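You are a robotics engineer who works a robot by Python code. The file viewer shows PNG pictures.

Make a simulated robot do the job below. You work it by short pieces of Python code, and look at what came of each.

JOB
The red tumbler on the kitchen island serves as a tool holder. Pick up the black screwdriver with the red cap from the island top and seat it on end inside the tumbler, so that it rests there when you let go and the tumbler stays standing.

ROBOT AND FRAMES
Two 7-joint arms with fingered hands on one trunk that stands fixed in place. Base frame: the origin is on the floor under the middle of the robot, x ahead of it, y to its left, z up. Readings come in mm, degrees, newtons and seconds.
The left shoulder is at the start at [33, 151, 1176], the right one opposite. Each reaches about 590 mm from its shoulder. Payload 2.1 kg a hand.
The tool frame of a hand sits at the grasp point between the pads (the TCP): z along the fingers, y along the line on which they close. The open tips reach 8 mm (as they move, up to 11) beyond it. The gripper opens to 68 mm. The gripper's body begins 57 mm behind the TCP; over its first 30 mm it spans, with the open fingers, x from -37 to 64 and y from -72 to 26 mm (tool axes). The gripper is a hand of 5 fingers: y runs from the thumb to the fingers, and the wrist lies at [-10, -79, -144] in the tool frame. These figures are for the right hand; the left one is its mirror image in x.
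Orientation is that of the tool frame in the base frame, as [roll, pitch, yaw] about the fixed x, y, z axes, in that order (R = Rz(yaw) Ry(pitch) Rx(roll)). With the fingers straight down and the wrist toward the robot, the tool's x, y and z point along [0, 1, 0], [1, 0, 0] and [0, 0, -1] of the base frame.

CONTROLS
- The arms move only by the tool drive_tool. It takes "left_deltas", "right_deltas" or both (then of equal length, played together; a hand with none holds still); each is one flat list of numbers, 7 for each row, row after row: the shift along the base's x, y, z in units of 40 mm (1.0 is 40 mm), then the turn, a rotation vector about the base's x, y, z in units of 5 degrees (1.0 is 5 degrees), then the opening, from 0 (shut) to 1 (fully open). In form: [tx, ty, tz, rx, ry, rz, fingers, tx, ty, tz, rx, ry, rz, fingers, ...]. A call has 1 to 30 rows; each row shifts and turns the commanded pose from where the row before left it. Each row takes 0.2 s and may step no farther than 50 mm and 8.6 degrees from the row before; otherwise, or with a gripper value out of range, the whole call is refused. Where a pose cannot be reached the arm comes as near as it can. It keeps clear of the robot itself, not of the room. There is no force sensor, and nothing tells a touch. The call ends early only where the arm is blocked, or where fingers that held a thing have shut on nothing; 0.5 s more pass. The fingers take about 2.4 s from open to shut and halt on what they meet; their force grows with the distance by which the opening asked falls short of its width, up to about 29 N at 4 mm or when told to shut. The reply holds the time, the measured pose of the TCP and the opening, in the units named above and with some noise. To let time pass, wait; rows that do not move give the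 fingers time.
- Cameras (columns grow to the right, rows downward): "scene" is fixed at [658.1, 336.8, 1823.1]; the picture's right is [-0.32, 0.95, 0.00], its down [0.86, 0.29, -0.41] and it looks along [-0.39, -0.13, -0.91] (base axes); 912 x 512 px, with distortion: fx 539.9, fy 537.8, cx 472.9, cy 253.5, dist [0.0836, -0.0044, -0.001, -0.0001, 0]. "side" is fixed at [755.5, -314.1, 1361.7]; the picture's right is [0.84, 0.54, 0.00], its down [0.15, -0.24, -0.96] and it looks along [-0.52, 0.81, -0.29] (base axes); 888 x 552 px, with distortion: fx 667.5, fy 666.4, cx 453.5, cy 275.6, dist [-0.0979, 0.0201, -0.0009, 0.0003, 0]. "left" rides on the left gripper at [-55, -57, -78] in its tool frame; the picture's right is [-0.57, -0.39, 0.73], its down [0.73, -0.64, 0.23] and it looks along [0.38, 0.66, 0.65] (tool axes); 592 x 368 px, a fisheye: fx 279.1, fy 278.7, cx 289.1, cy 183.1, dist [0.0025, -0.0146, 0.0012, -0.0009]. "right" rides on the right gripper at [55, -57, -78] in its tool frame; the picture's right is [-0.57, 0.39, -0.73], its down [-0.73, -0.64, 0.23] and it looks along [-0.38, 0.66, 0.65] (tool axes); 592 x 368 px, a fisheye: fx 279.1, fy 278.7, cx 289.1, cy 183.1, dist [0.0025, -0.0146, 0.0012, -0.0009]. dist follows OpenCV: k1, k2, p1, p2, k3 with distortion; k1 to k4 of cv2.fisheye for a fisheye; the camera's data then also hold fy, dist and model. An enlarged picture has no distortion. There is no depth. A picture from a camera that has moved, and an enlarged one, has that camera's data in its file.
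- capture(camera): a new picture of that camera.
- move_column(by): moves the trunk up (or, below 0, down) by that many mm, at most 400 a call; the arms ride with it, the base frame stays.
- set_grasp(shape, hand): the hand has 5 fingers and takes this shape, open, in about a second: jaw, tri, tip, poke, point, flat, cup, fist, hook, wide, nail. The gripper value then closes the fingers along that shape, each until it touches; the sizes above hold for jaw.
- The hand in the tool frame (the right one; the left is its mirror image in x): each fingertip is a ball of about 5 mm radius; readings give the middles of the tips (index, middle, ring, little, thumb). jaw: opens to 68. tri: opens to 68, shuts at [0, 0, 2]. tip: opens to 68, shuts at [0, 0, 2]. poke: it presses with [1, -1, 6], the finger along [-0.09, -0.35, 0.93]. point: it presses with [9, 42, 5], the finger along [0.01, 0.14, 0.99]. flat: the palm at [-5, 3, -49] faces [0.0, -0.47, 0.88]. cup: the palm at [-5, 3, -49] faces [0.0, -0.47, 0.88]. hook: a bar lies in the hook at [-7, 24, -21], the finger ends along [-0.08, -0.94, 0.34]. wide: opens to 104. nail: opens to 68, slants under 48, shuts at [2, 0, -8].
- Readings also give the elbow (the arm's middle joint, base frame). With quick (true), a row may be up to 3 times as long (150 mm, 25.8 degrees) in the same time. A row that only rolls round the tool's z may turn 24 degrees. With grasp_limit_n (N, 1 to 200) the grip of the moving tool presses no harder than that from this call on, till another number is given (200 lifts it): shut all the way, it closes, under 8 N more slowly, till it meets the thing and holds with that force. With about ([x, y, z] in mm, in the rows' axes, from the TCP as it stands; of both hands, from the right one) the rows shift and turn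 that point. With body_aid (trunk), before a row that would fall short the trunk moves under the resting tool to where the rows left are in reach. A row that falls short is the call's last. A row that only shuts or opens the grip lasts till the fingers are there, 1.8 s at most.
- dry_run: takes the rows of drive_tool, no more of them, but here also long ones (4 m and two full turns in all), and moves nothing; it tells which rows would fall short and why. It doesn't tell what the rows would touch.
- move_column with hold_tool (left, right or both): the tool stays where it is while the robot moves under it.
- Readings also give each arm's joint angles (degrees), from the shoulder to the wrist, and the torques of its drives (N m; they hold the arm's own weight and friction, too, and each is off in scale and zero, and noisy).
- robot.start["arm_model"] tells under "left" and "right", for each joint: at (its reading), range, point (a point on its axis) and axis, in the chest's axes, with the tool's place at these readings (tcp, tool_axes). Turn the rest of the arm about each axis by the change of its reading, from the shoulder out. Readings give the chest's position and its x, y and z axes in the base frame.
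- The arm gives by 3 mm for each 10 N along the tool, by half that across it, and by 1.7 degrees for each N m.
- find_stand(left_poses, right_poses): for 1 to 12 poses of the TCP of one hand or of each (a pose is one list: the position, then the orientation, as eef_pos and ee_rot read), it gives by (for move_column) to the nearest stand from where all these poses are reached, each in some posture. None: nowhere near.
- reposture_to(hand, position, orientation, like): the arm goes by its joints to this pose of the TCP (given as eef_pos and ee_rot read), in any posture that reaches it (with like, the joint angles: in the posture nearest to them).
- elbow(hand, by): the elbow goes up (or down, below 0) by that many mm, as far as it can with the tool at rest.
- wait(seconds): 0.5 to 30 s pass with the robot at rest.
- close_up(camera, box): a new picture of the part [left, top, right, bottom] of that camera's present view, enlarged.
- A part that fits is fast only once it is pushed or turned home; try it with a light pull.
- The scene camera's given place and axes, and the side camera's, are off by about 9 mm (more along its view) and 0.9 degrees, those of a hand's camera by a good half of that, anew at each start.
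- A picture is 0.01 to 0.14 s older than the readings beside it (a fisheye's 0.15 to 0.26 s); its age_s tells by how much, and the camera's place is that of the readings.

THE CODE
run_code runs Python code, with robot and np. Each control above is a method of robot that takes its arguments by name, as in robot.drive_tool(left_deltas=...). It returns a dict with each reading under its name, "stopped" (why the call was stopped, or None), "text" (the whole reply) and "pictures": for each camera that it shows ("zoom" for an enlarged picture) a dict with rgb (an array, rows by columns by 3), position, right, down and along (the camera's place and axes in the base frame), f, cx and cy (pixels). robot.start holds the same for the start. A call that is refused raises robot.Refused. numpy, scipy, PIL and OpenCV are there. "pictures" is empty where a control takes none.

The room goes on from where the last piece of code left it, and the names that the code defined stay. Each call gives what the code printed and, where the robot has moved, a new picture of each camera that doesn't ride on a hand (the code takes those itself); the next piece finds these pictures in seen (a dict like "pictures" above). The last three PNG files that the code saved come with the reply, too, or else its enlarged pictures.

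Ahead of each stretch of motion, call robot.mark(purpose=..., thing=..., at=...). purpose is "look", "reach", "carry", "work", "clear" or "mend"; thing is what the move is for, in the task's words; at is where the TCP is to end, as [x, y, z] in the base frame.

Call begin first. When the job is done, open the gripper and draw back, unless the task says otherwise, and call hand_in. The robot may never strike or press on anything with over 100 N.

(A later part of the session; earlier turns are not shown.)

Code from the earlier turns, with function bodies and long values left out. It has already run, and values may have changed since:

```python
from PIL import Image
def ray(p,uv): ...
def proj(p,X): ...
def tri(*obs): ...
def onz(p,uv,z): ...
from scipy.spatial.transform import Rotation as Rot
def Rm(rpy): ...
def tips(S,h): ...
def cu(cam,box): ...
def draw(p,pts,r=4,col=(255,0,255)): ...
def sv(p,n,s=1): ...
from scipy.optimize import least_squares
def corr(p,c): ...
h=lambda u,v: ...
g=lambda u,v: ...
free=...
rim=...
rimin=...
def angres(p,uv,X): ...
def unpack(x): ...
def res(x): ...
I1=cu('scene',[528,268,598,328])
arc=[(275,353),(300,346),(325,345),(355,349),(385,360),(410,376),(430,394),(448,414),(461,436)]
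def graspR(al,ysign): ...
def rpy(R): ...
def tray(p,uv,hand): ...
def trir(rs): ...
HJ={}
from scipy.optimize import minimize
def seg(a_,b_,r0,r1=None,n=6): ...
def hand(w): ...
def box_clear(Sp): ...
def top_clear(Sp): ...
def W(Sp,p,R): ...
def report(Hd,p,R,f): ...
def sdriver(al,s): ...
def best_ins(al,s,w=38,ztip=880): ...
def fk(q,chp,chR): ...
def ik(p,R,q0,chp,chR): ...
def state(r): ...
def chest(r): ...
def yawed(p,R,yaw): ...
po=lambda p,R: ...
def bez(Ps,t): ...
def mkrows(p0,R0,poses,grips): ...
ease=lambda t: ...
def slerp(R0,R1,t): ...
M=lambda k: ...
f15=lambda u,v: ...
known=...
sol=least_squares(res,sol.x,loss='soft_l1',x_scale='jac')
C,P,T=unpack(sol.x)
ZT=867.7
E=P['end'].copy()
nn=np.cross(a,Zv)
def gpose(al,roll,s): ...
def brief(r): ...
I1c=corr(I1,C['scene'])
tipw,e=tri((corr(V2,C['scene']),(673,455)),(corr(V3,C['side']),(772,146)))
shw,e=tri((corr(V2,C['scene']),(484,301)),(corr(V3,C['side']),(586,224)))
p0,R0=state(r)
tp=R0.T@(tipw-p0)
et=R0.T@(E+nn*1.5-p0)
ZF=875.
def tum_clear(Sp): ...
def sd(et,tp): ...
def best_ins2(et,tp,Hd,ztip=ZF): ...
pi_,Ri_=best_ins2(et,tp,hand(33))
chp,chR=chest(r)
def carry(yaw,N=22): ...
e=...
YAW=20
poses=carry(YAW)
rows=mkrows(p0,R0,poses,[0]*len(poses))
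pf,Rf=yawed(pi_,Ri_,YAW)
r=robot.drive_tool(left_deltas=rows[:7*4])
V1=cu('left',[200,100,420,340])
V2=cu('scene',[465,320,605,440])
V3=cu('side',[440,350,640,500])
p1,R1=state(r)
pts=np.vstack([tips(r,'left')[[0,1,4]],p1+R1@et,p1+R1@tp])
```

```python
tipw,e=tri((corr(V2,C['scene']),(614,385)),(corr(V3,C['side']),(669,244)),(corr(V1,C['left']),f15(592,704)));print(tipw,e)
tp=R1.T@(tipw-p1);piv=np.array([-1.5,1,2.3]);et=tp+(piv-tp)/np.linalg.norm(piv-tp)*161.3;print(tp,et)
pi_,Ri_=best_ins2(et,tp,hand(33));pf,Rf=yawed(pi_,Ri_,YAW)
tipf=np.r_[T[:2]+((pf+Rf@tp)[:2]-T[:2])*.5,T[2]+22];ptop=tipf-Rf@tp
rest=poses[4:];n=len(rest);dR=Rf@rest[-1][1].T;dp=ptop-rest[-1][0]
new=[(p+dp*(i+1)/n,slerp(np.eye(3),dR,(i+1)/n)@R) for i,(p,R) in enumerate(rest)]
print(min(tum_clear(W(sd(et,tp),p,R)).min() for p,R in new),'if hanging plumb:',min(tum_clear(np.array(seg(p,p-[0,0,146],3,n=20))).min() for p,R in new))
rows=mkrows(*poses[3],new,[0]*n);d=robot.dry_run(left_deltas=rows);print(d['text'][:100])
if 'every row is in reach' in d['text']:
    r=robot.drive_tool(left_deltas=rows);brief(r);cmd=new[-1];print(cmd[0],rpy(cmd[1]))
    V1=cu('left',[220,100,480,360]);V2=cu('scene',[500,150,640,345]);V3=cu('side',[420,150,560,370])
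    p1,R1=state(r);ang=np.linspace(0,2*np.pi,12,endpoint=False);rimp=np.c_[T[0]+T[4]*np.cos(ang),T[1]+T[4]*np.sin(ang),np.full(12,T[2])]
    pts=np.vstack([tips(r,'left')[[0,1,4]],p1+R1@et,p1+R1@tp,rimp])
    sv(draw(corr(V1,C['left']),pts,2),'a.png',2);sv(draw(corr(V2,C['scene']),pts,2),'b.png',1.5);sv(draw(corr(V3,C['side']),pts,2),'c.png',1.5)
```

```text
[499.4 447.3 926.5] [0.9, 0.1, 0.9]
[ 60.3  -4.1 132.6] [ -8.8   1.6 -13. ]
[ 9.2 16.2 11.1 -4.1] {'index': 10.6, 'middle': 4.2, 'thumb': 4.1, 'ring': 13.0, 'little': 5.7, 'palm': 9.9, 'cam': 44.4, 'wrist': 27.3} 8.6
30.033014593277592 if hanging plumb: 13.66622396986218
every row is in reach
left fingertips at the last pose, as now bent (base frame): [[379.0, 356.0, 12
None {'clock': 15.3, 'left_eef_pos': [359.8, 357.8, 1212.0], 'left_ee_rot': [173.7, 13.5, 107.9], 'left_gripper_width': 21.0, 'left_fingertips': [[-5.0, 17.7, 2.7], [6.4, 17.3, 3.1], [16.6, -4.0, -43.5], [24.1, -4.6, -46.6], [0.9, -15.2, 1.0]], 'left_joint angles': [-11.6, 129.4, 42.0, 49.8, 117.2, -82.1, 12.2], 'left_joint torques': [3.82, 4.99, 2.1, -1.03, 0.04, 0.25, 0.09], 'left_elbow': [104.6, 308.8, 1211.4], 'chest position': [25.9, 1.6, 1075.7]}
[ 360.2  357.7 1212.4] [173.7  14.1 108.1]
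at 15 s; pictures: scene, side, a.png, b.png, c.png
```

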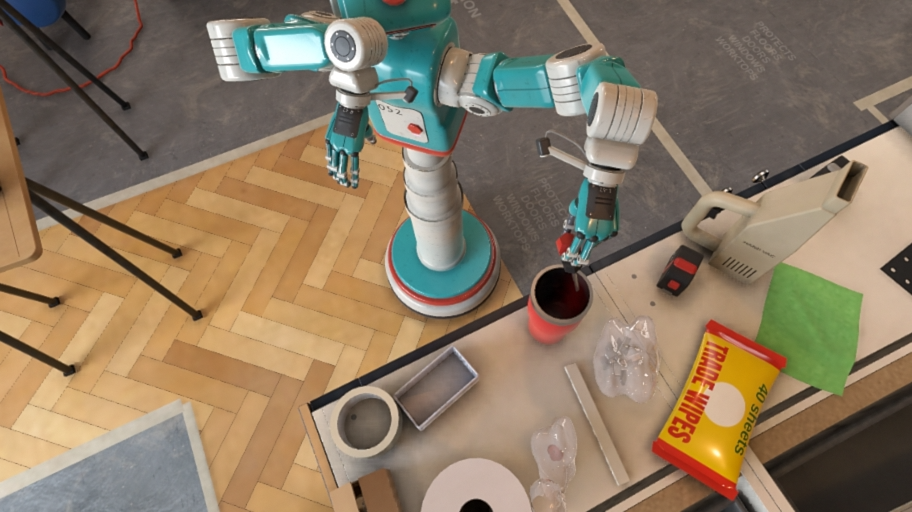

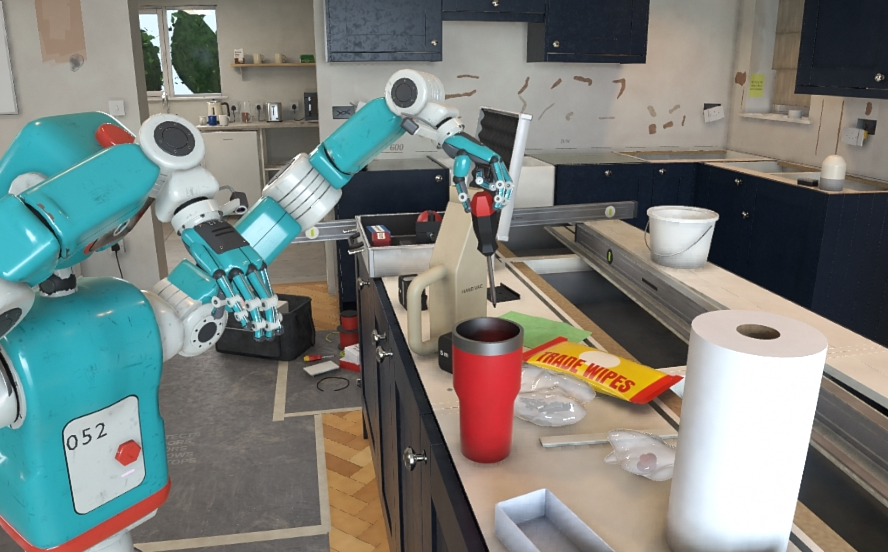

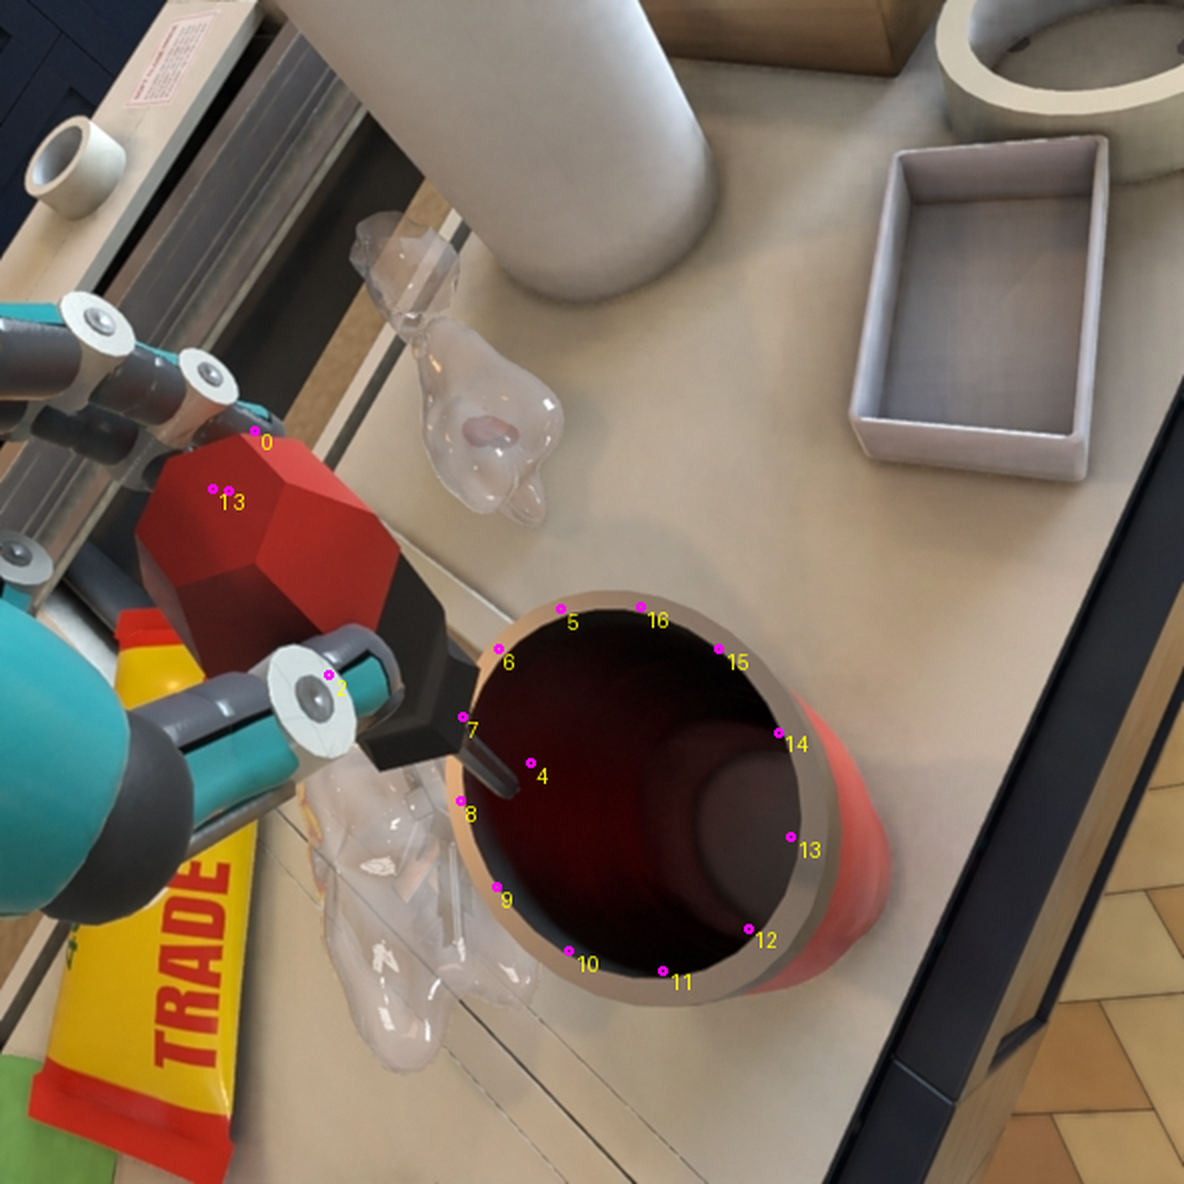

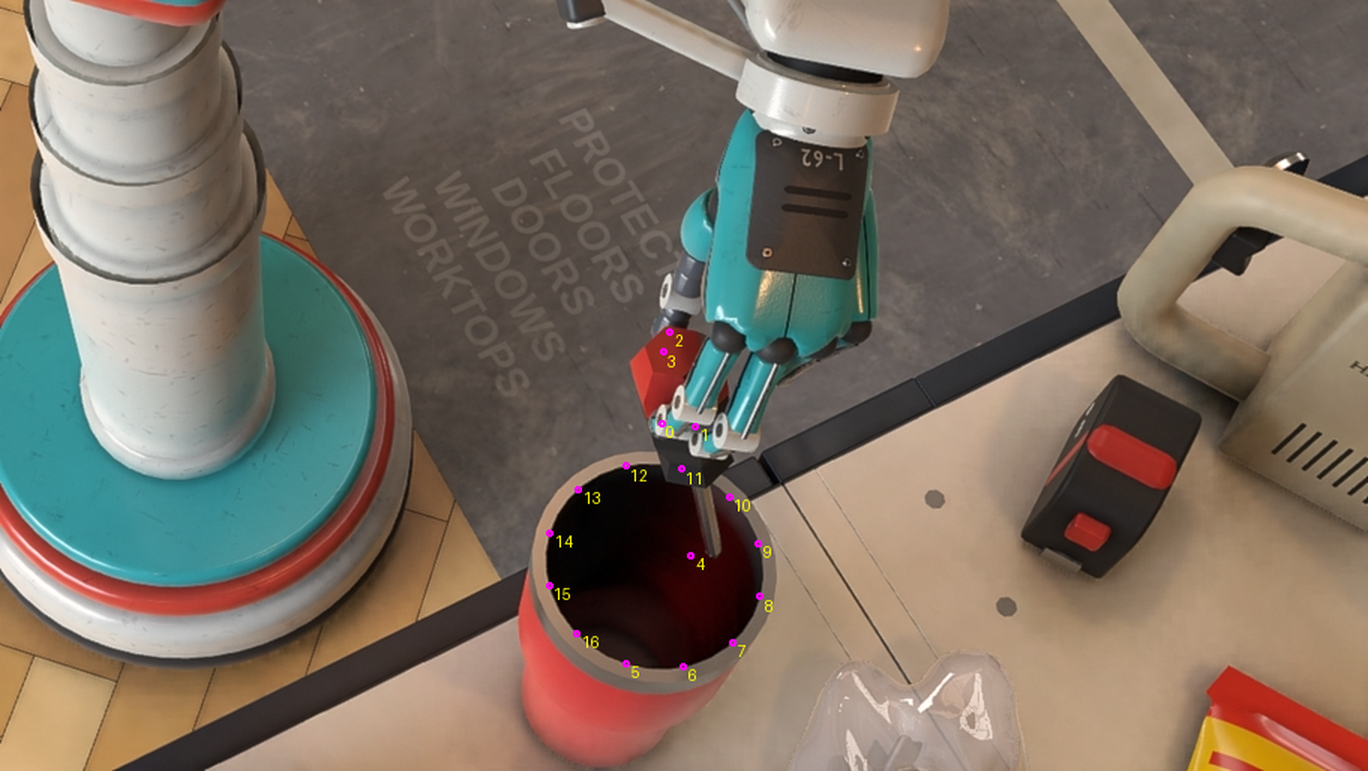

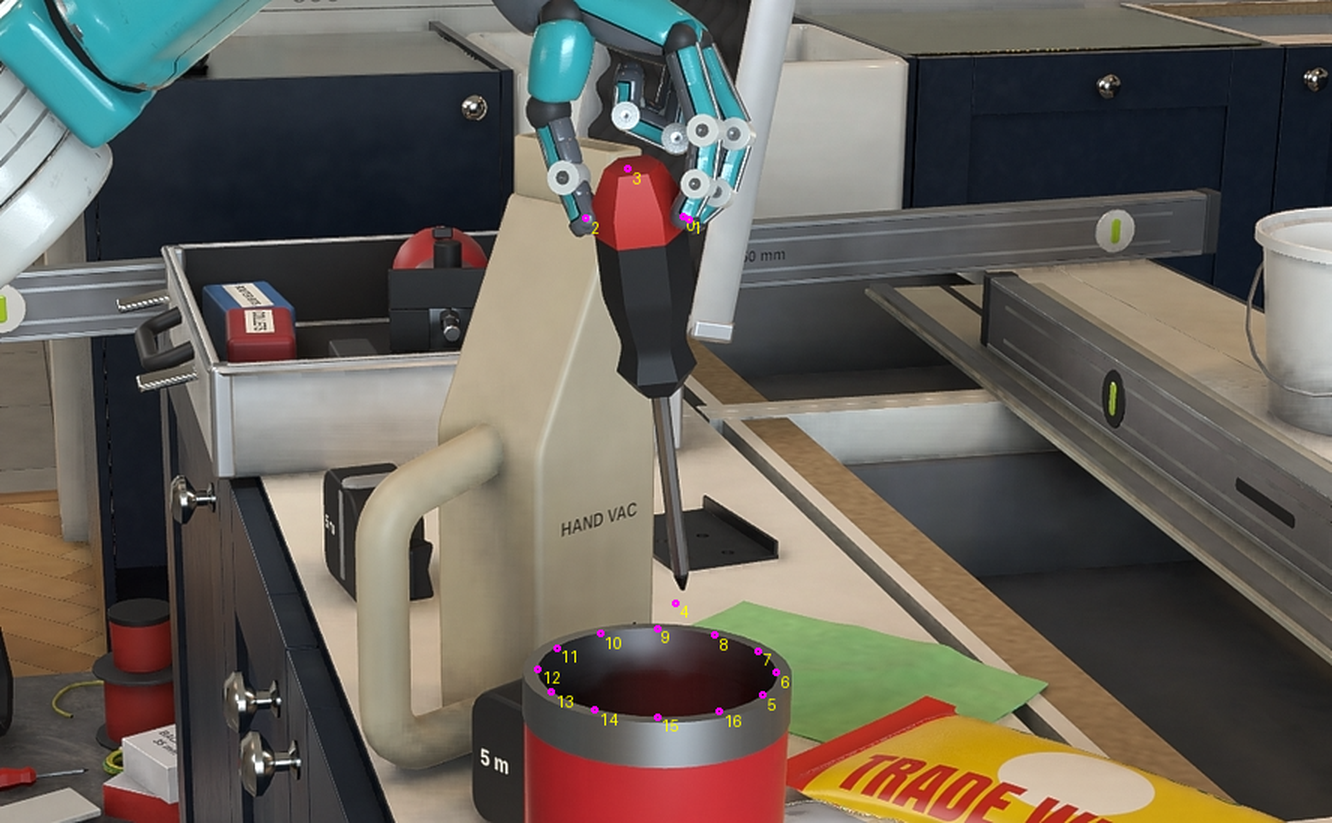

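```python
V4=cu('scene',[545,205,635,295]);V5=cu('side',[440,140,530,225]);V6=cu('left',[320,215,430,330])
sv(V4,'a.png',1.5);sv(V5,'b.png',1.5)
im=(np.clip((V6['rgb']/255.)*1.5,0,1)**.7*255).astype('uint8');sv(Image.fromarray(im),'c.png',2)
```

```text
at 15 s; pictures: a.png, b.png, c.png
```

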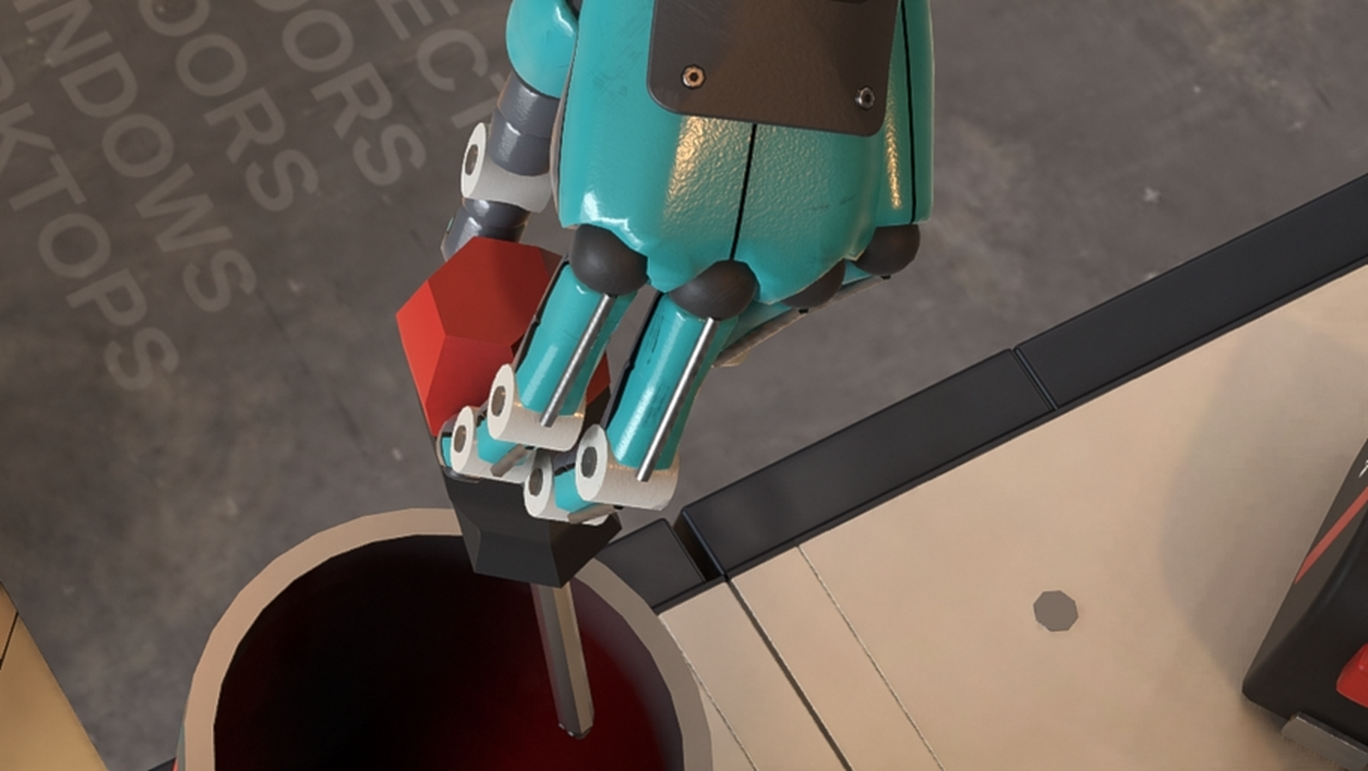

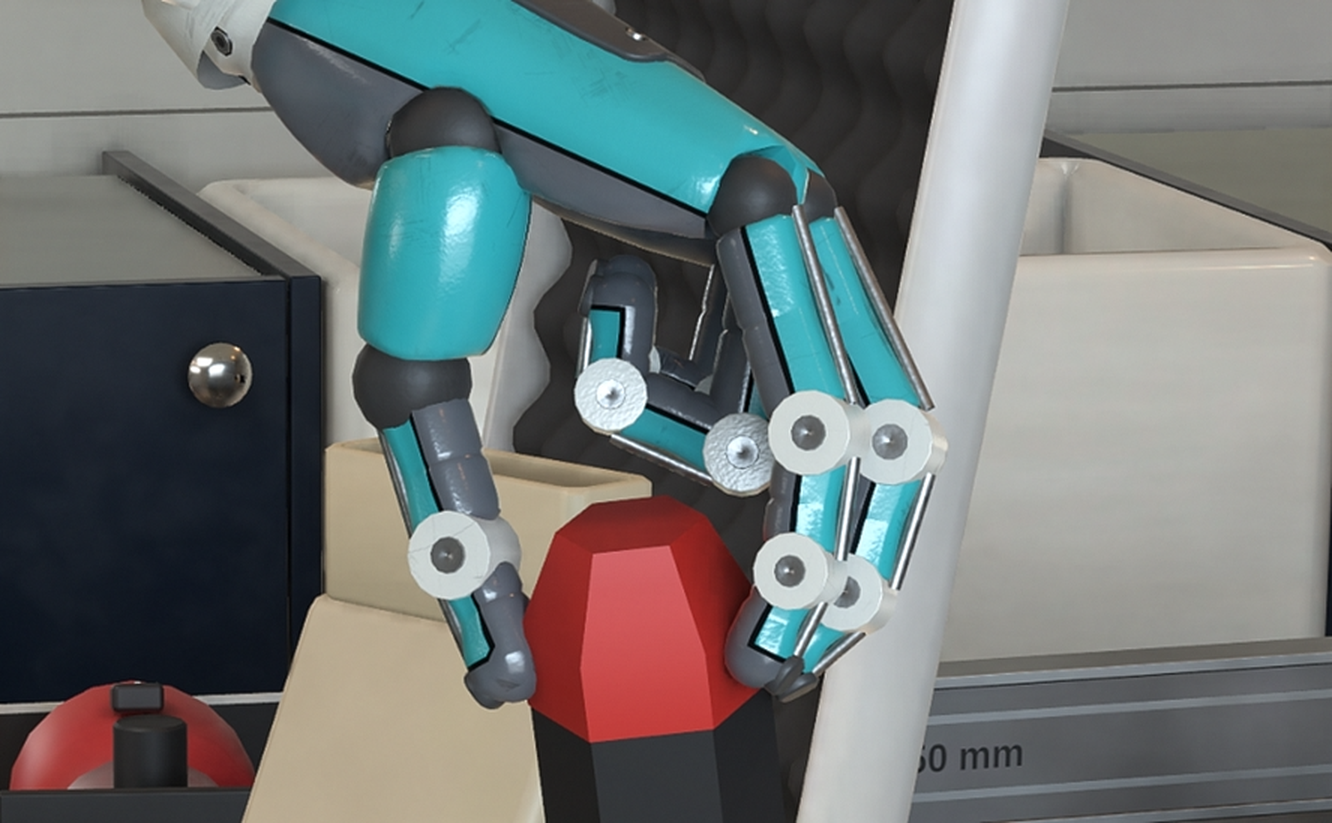

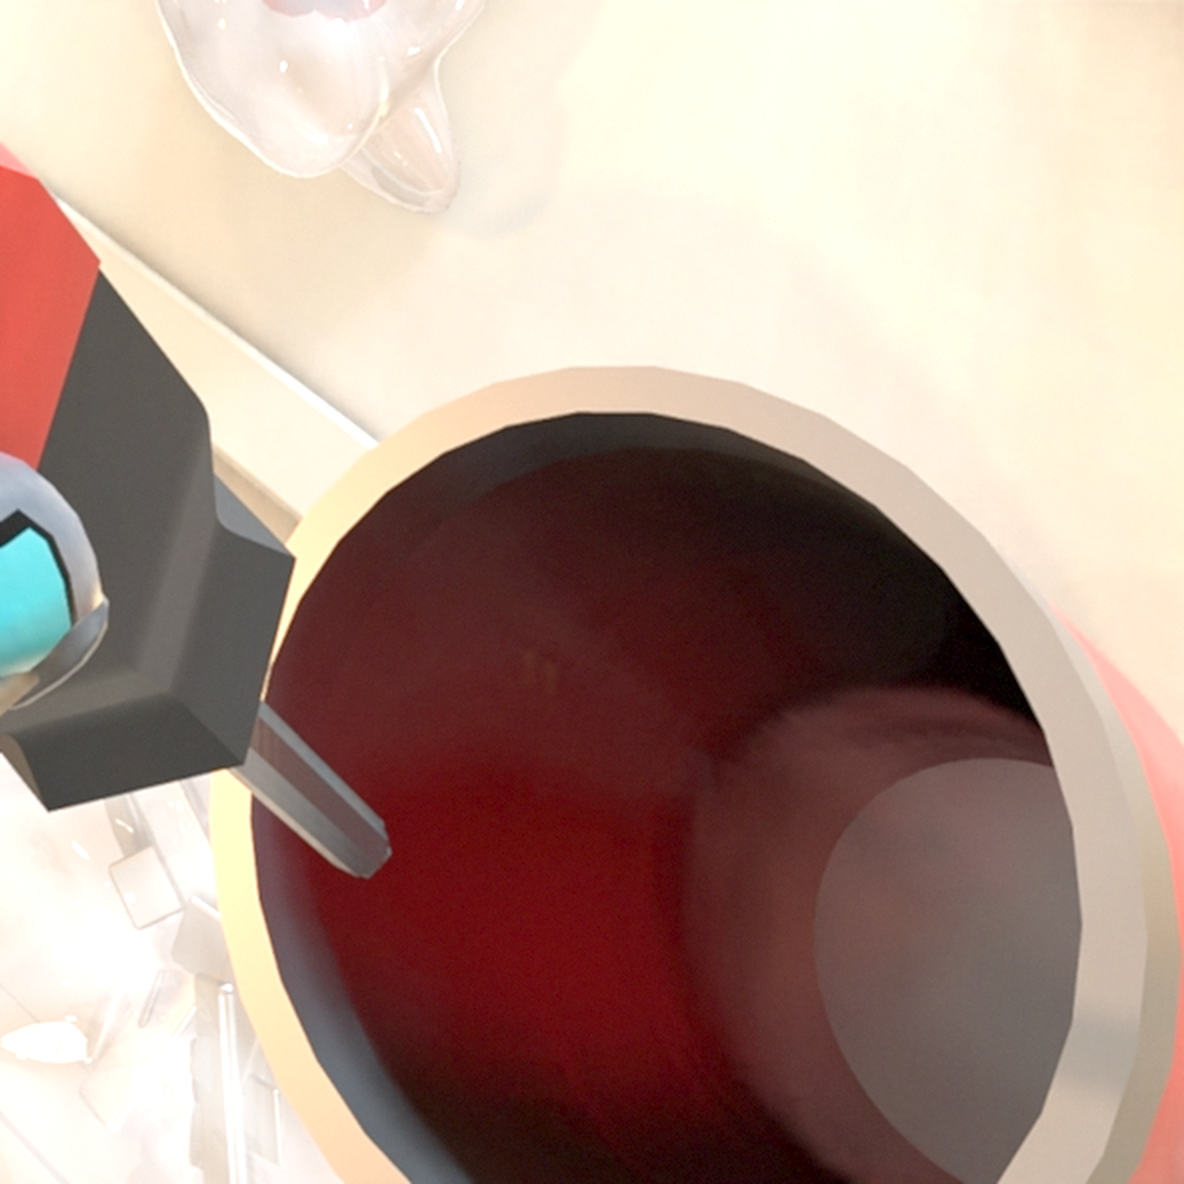

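```python
p1,R1=state(r);M=lambda k:p1+R1@HJ[k]
known+=[('scene',V4,f15(609,257),M('iM')),('scene',V4,f15(713,282),M('mM')),('scene',V4,f15(884,241),M('lM')),('side',V5,f15(753,199),M('iM')),('side',V5,f15(441,139),M('tC'))]
rimin+=[('left',V6,h(*uv)) for uv in[(615,412),(385,493),(252,815),(315,1055),(945,570),(1073,828),(1071,1025)]]
rim+=[('left',V6,h(*uv)) for uv in[(615,366),(212,815),(905,466),(1146,940)]]
free['A'].append(('left',V1,h(1081,436)));free['B'].append(('left',V1,h(853,415)));free['C'].append(('left',V1,h(897,154)));free['D'].append(('left',V1,h(1102,139)))
sol=least_squares(res,sol.x,loss='soft_l1',x_scale='jac');C,P,T=unpack(sol.x)
print('tumbler',T,'table',P['Abot'][2],P['dot'][2]);print([round(float(np.linalg.norm(angres(corr(p,C[c]),uv,X))),1) for c,p,uv,X in known])
fl=[(corr(I1,C['scene']),uv) for uv in arc]+[(corr(V6,C['left']),h(*uv)) for uv in[(1045,765),(990,758),(930,767),(875,795),(835,845),(815,925),(830,1020),(880,1107),(950,1175)]]
o=least_squares(lambda x:[np.linalg.norm((lambda o,d:o+d*(x[0]-o[2])/d[2])(*ray(p,uv))[:2]-T[:2])-x[1] for p,uv in fl],[875,29.5]);print('floor',o.x,o.fun)
c4,c5=corr(V4,C['scene']),corr(V5,C['side']);toT=lambda X:R1.T@(X-p1)
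tipw,e=tri((c4,f15(580,738)),(corr(V3,C['side']),f15(683,589)),(corr(V6,C['left']),h(381,868)));tp=toT(tipw);print('tip',tipw,e,tp)
ew,e=tri((c4,f15(497,290)),(c5,f15(628,525)),(corr(V1,C['left']),h(213,508)));et=toT(ew);print('end',ew,e,et,np.linalg.norm(tp-et))
GJ={}
for n,u,v in[('iP',(537,408),(818,432)),('mP',(628,471),(897,440)),('iD',(499,450),(797,571)),('mD',(572,492),(853,592)),('tI',(511,170),(463,554)),('tM',(553,45),(412,382))]:
    X,e=tri((c4,f15(*u)),(c5,f15(*v)));GJ[n]=toT(X);print(n,GJ[n],e)
print({k:v[[0,5,11,17]].round(1).tolist() for k,v in hand(23).items() if k in('index','middle','thumb')})
```

```text
tumbler [ 360.7  376.1 1047.9   46.2   41. ] table 868.5354743662482 869.5672649733145
[1.5, 0.3, 1.0, 0.6, 0.7, 1.0, 0.7, 0.7, 1.8, 1.4, 0.8, 0.7, 0.7, 0.7, 0.6, 0.4, 0.4, 1.1, 0.4, 3.0, 0.8, 0.7, 0.3, 0.3, 1.2, 1.0, 0.6, 0.4, 1.0, 0.6, 0.6, 0.3, 0.6, 1.0, 1.1, 0.5, 0.6, 0.7, 1.3, 1.3, 1.5, 1.6]
floor [873.7  30.1] [ 0.2  0.5  0.4  0.4  0.2 -0.  -0.1  0.2  0.3 -0.1 -0.4 -0.6 -0.6 -0.7
 -0.7 -0.3  0.2  1.1]
tip [ 358.7  394.9 1070.5] [1.2, 1.9, 2.6] [ 67.7  -3.9 129.6]
end [ 360.8  355.5 1227.2] [0.5, 0.6, 0.6] [ -6.    1.8 -14.1] 161.5910269786043
iP [ -6.5  26.4 -24. ] [0.4, 0.4]
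mP [  6.1  34.2 -23.3] [0.1, 0.1]
iD [-4.9 23.1 -7.2] [0.1, 0.1]
mD [ 6.3 27.7 -5. ] [0.1, 0.1]
tI [ -0.4 -20.2 -12.6] [0.2, 0.2]
tM [ -2.2 -25.9 -34.7] [1.0, 1.0]
{'index': [[-8.1, 18.9, -52.7, 7.0], [-7.0, 23.2, -22.4, 6.5], [-6.0, 18.3, -7.5, 6.0], [-5.5, 16.5, 3.0, 5.0]], 'middle': [[5.6, 21.5, -53.0, 7.0], [6.0, 32.7, -23.0, 6.8], [6.0, 23.9, -5.5, 6.0], [5.8, 16.5, 3.0, 5.0]], 'thumb': [[-13.9, -15.6, -63.1, 10.0], [-1.0, -21.4, -32.4, 8.5], [-1.0, -20.8, -10.7, 7.0], [0.0, -16.5, 2.0, 5.7]]}
at 15 s; pictures: none, as the robot has not moved
```

```python
hand0=hand
def hand(w):
    Hd=hand0(w);k=(w-22)/46.;Jn={n:GJ[n]*(1-k)+HJ[n]*k for n in GJ};yt=5+w/2
    Hd['index']=np.array(seg(HJ['iM'],Jn['iP'],7,6.5)+seg(Jn['iP'],Jn['iD'],6.5,6)+seg(Jn['iD'],(-5.5,yt+1,3),6,5))
    Hd['middle']=np.array(seg(HJ['mM'],Jn['mP'],7,6.5)+seg(Jn['mP'],Jn['mD'],6.5,6)+seg(Jn['mD'],(6,yt+1,3),6,5))
    Hd['thumb']=np.array(seg(HJ['tC'],Jn['tM'],11,8.5)+seg(Jn['tM'],Jn['tI'],7,6.5)+seg(Jn['tI'],(0,-yt,2),6.5,5.7))
    return Hd
ZF=874.5
pi_,Ri_=best_ins2(et,tp,hand(33),ZF);pf,Rf=yawed(pi_,Ri_,YAW);print(pf,rpy(Rf),pf+Rf@tp,rpy(R1))
N=10;poses=[]
for i in range(1,N+1):
    t=ease(i/N);u=min(1,t*1.3);poses.append((np.r_[p1[:2]+(pf-p1)[:2]*u,p1[2]+(pf[2]+28-p1[2])*t],slerp(R1,Rf,u)))
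for p,R in poses+[(pf+[0,0,d],Rf) for d in(20,12,6,0)]: print(p,report(hand(22),p,R,tum_clear),report(hand(33),p,R,tum_clear),tum_clear(W(sd(et,tp),p,R)).min().round(1))
rows=mkrows(p1,R1,poses,[0]*N);print(robot.dry_run(left_deltas=rows+[0,0,-.7,0,0,0,0])['text'][:60])
```

```text
[-12.4  18.2  11.    3.5] {'index': 9.4, 'middle': 2.8, 'thumb': 2.6, 'ring': 11.2, 'little': 4.1, 'palm': 6.5, 'cam': 48.3, 'wrist': 30.4} 5.2
[ 360.   364.2 1017.7] [-178.5   16.1  110.8] [342.9 388.9 874.5] [173.7  13.5 107.9]
[ 359.8  358.3 1201.4] ('thumb', 144.9) ('thumb', 144.0) 24.5
[ 359.8  359.1 1186.7] ('thumb', 130.6) ('thumb', 129.8) 20.4
[ 359.9  359.9 1169.1] ('thumb', 113.4) ('thumb', 112.6) 20.0
[ 359.9  360.9 1149.5] ('thumb', 94.4) ('thumb', 93.6) 19.2
[ 359.9  362.  1128.8] ('thumb', 74.5) ('thumb', 73.6) 18.0
[ 360.   363.  1108.2] ('thumb', 55.0) ('thumb', 53.9) 15.7
[ 360.   364.  1088.6] ('thumb', 37.0) ('thumb', 35.4) 8.2
[ 360.   364.2 1070.9] ('thumb', 22.0) ('thumb', 19.3) 7.0
[ 360.   364.2 1056.3] ('thumb', 13.0) ('thumb', 8.6) 6.5
[ 360.   364.2 1045.7] ('thumb', 10.8) ('thumb', 6.4) 6.2
[ 360.   364.2 1037.7] ('middle', 7.7) ('thumb', 5.5) 5.9
[ 360.   364.2 1029.7] ('middle', 4.9) ('middle', 3.3) 5.6
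[ 360.   364.2 1023.7] ('middle', 4.6) ('middle', 2.9) 5.4
[ 360.   364.2 1017.7] ('thumb', 3.5) ('thumb', 2.6) 5.2
every row is in reach
left fingertips at the last pose, as n
at 15 s; pictures: scene, side
```

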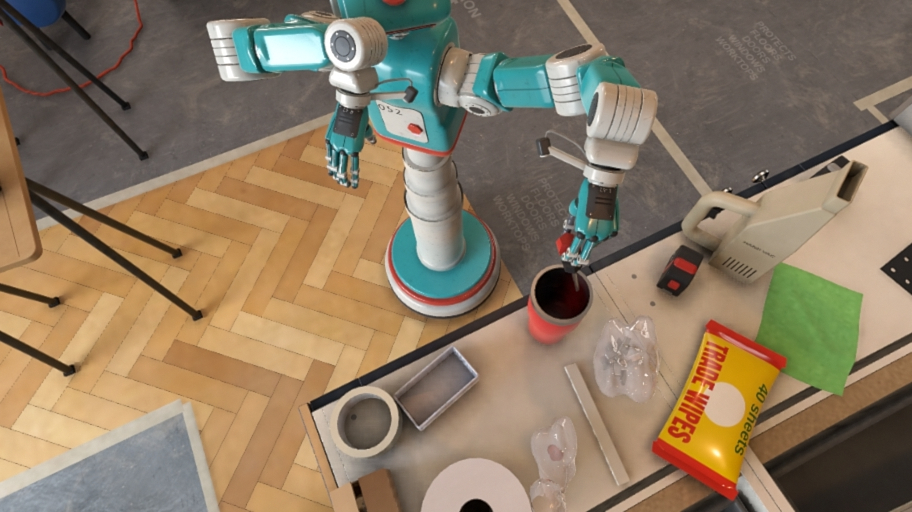

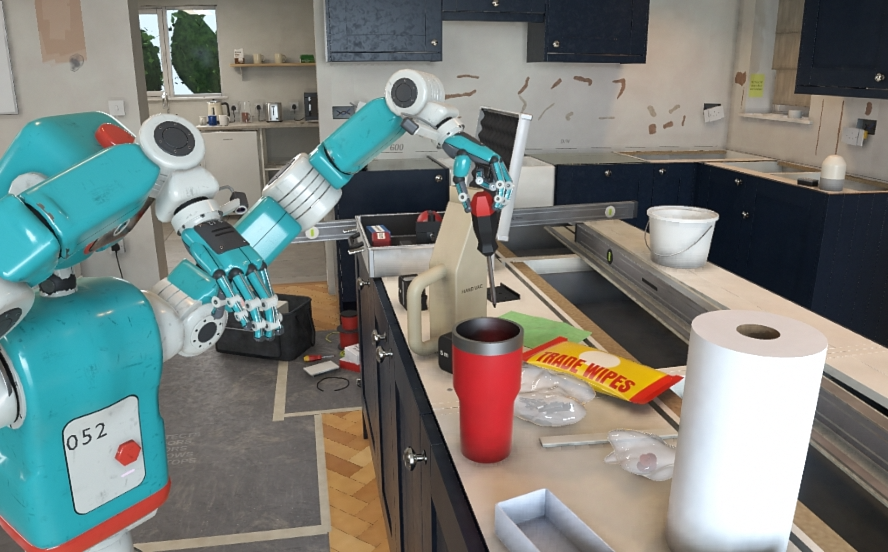

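```python
robot.mark(purpose='carry',thing='black screwdriver with the red cap, into the red tumbler',at=[float(v) for v in pf.round(0)])
r=robot.drive_tool(left_deltas=rows);brief(r);print(poses[-1][0],rpy(poses[-1][1]))
V1=cu('left',[200,90,480,368]);V2=cu('scene',[515,245,605,335]);V3=cu('side',[440,275,535,365])
p1,R1=state(r);ang=np.linspace(0,2*np.pi,24,endpoint=False);rimp=np.c_[T[0]+T[4]*np.cos(ang),T[1]+T[4]*np.sin(ang),np.full(24,T[2])]
def keypts(p1,R1): return np.vstack([p1+np.array([et,tp,HJ['iM'],HJ['mM'],HJ['lM'],GJ['mP'],GJ['tM'],GJ['tI']])@R1.T,rimp])
pts=keypts(p1,R1)
sv(draw(corr(V1,C['left']),pts,2),'a.png',2);sv(draw(corr(V2,C['scene']),pts,2),'b.png',1.5);sv(draw(corr(V3,C['side']),pts,2),'c.png',1.5)
```

```text
None {'clock': 18.3, 'left_eef_pos': [360.9, 362.3, 1047.2], 'left_ee_rot': [-178.4, 16.4, 111.2], 'left_gripper_width': 21.3, 'left_fingertips': [[-5.0, 17.7, 2.7], [5.8, 18.2, 2.6], [16.6, -4.0, -43.5], [24.1, -4.6, -46.6], [-1.2, -14.9, 2.3]], 'left_joint angles': [-6.4, 101.0, 28.9, 86.9, 99.0, -68.1, 28.7], 'left_joint torques': [2.81, 6.68, 3.29, -1.01, 0.07, 0.22, 0.05], 'left_elbow': [75.3, 360.6, 1122.8], 'chest position': [25.8, 1.9, 1075.7]}
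[ 360.   364.2 1045.7] [-178.5   16.1  110.8]
at 18 s; pictures: scene, side, a.png, b.png, c.png
```

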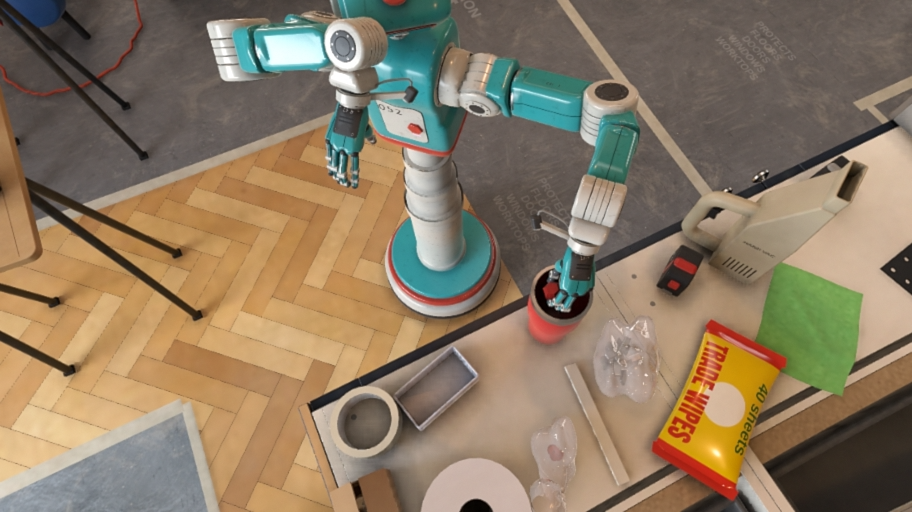

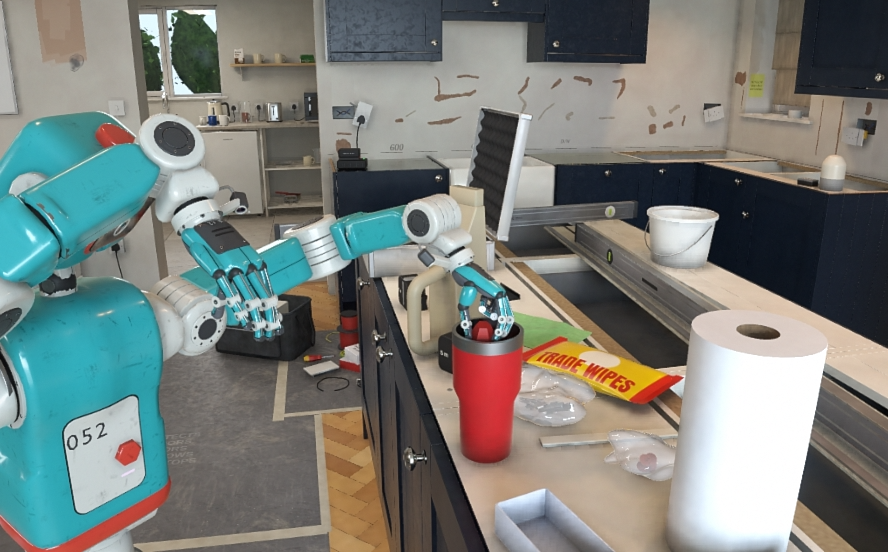

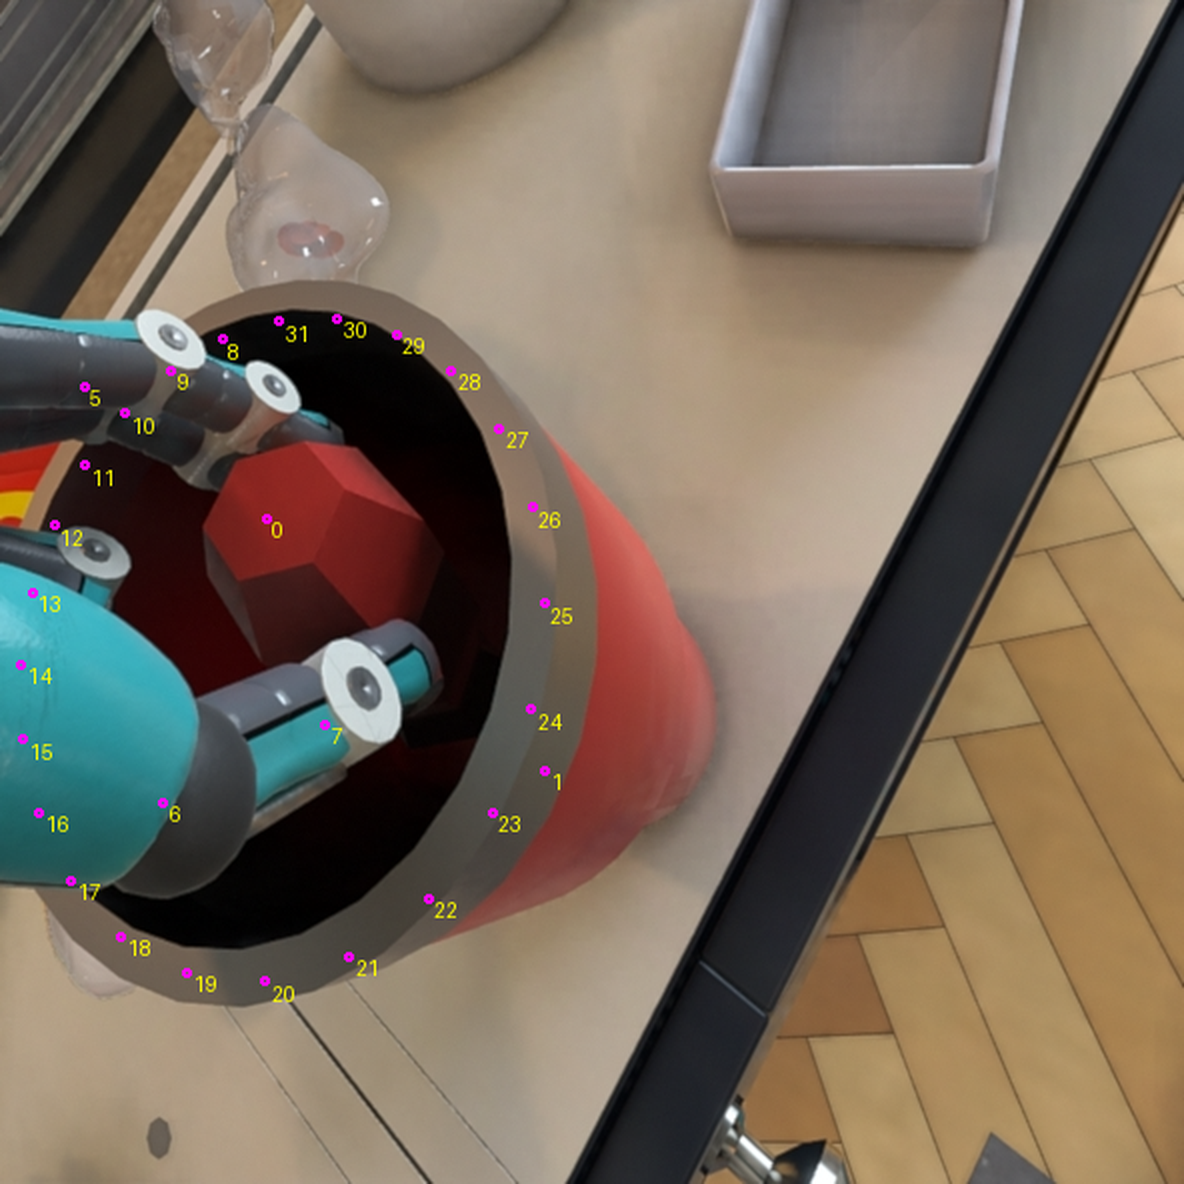

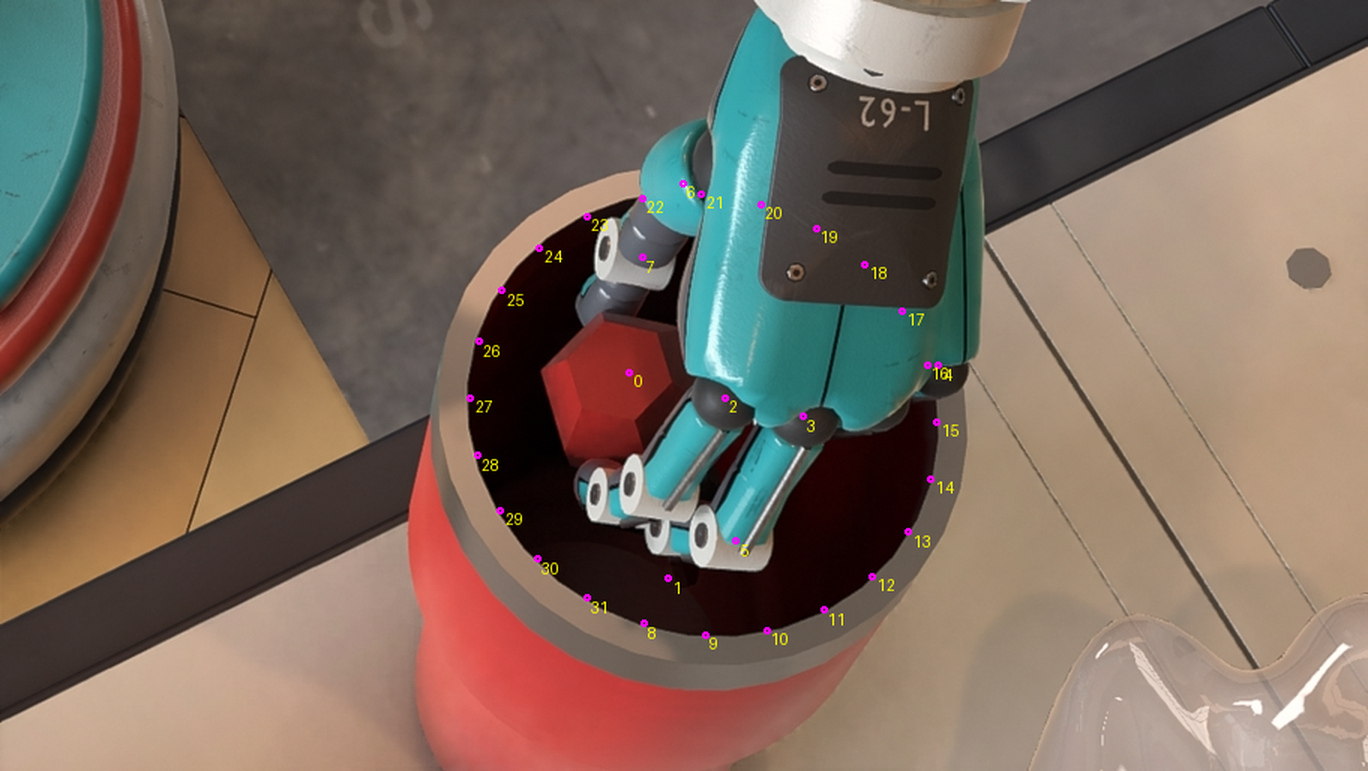

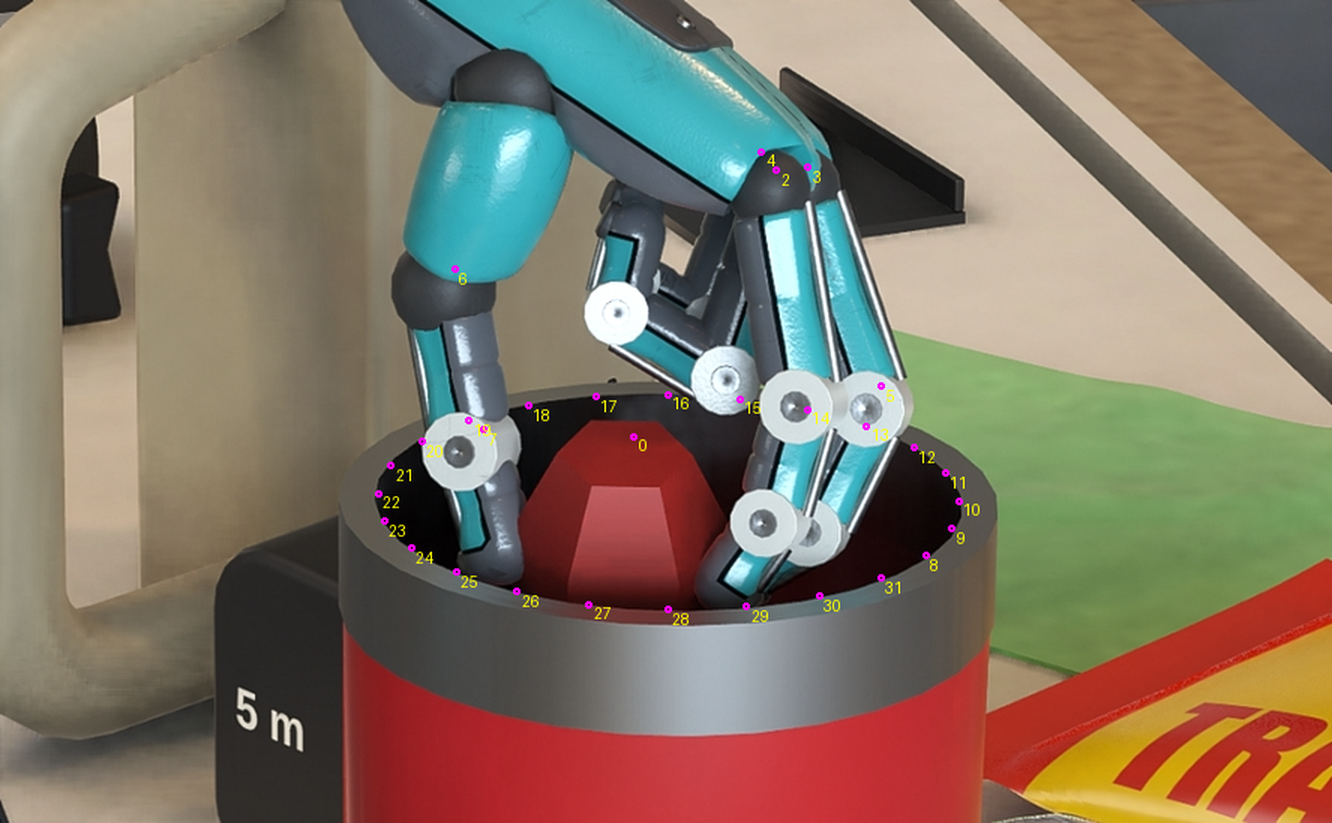

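```python
c1,c2,c3=corr(V1,C['left']),corr(V2,C['scene']),corr(V3,C['side']);offs=[]
for n,u,v in[('iM',(724,401),(773,187)),('iP',(660,492),(800,405)),('mP',(731,541),(874,406)),('iD',(622,500),(770,522)),('tI',(635,256),(472,449)),('tM',(679,188),(444,285))]:
    X,e=tri((c2,f15(*u)),(c3,f15(*v)));o=X-(p1+R1@(GJ[n] if n in GJ else HJ[n]));offs.append(o);print(n,X,e,o)
ew,e=tri((c2,f15(622,372)),(c3,f15(628,436)));print('end',ew,e,ew-(p1+R1@et))
rp=[h(*uv) for uv in[(300,310),(400,335),(470,410),(511,555),(490,715),(415,850),(315,925),(230,948),(150,930),(70,478)]]
ro=[h(*uv) for uv in[(320,280),(450,325),(557,560),(235,1006)]]
def fr(x):
    return [np.linalg.norm((lambda o,d:o+d*(x[2]-o[2])/d[2])(*ray(c1,uv))[:2]-x[:2])-rad for Ls,rad in((rp,T[4]),(ro,T[3])) for uv in Ls]
o=least_squares(fr,T[:3]);print('rim by hand cam',o.x,'hand offset',T[:3]-o.x,o.fun)
off=np.mean(offs,0);print(off)
for dx,dy in[(0,0),(0,1.5),(1,1.5),(1,3),(-1,1.5),(0,3)]:
    p=p1+off+[dx,dy,0];dz=ZF-(p+R1@tp)[2];p[2]+=dz
    print(dx,dy,round(dz,1),{k:round(float(tum_clear(W(s,p,R1)).min()),1) for k,s in hand(33).items()},tum_clear(W(sd(et,tp),p,R1)).min().round(1))
```

```text
iM [ 376.8  376.3 1097. ] [0.1, 0.1] [-0.5  0.1 -2.5]
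iP [ 384.6  371.5 1067.9] [0.4, 0.4] [-1.4 -0.9 -3.4]
mP [ 388.3  385.6 1064.1] [0.1, 0.1] [-0.7 -0.7 -2.9]
iD [ 382.6  366.5 1052. ] [0.1, 0.1] [-1.1 -1.5 -2.9]
tI [ 340.1  356.9 1057.2] [0.1, 0.1] [-1.1 -1.3 -2.7]
tM [ 334.2  360.1 1079.3] [0.7, 0.7] [-0.6 -0.5 -2.5]
end [ 363.8  360.  1062.9] [0.3, 0.3] [ 0.2 -1.4  0.6]
rim by hand cam [ 364.1  379.1 1046.3] hand offset [-3.3 -3.1  1.6] [ 0.3  0.4 -0.1 -0.4 -0.3 -0.  -0.   0.3  0.2 -0.7  0.2  0.2 -0.4  0.3]
[-0.9 -0.8 -2.8]
0 0 -26.6 {'index': 8.8, 'middle': 3.8, 'thumb': 1.5, 'ring': 13.5, 'little': 6.3, 'palm': 7.6, 'cam': 48.3, 'wrist': 30.5} 6.9
0 1.5 -26.6 {'index': 9.2, 'middle': 3.3, 'thumb': 2.2, 'ring': 12.1, 'little': 5.1, 'palm': 6.8, 'cam': 48.3, 'wrist': 30.5} 6.2
1 1.5 -26.6 {'index': 8.2, 'middle': 2.4, 'thumb': 3.0, 'ring': 11.8, 'little': 5.2, 'palm': 6.8, 'cam': 48.3, 'wrist': 30.4} 7.1
1 3 -26.6 {'index': 8.6, 'middle': 1.8, 'thumb': 3.7, 'ring': 10.4, 'little': 3.7, 'palm': 6.2, 'cam': 48.3, 'wrist': 30.4} 6.2
-1 1.5 -26.6 {'index': 10.2, 'middle': 4.2, 'thumb': 1.4, 'ring': 12.4, 'little': 4.9, 'palm': 6.7, 'cam': 48.3, 'wrist': 30.5} 5.3
0 3 -26.6 {'index': 9.5, 'middle': 2.7, 'thumb': 2.8, 'ring': 10.7, 'little': 3.6, 'palm': 6.1, 'cam': 48.3, 'wrist': 30.5} 5.4
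at 18 s; pictures: none, as the robot has not moved
```

```python
rows=[]
for dx,dy,dz in[(.5,1.2,-7),(.3,.8,-7),(0,0,-6),(0,0,-4),(0,0,-2.2),(0,0,-1.3)]: rows+=[dx/40,dy/40,dz/40,0,0,0,0]
r=robot.drive_tool(left_deltas=rows);brief(r)
V1o,V2o,V3o=V1,V2,V3
V1=cu('left',[200,90,480,368]);V2=cu('scene',[515,245,605,335]);V3=cu('side',[440,275,535,365])
p1,R1=state(r);pts=keypts(p1+off,R1);print('tip',p1+off+R1@tp)
sv(V1,'a.png',2);sv(draw(corr(V2,C['scene']),pts,2),'b.png',1.5);sv(draw(corr(V3,C['side']),pts,2),'c.png',1.5)
```

```text
None {'clock': 19.9, 'left_eef_pos': [362.2, 365.2, 1018.5], 'left_ee_rot': [-178.4, 16.5, 111.1], 'left_gripper_width': 21.1, 'left_fingertips': [[-5.6, 17.2, 3.7], [4.8, 18.3, 1.9], [16.6, -4.0, -43.5], [24.1, -4.6, -46.6], [-1.2, -14.9, 2.3]], 'left_joint angles': [-7.2, 96.9, 27.0, 89.4, 95.3, -65.2, 29.1], 'left_joint torques': [3.39, 6.06, 3.23, -0.76, -0.05, 0.22, 0.06], 'left_elbow': [72.8, 364.9, 1107.6], 'chest position': [25.8, 1.9, 1075.7]}
tip [344.1 387.9 872.3]
at 20 s; pictures: scene, side, a.png, b.png, c.png
```

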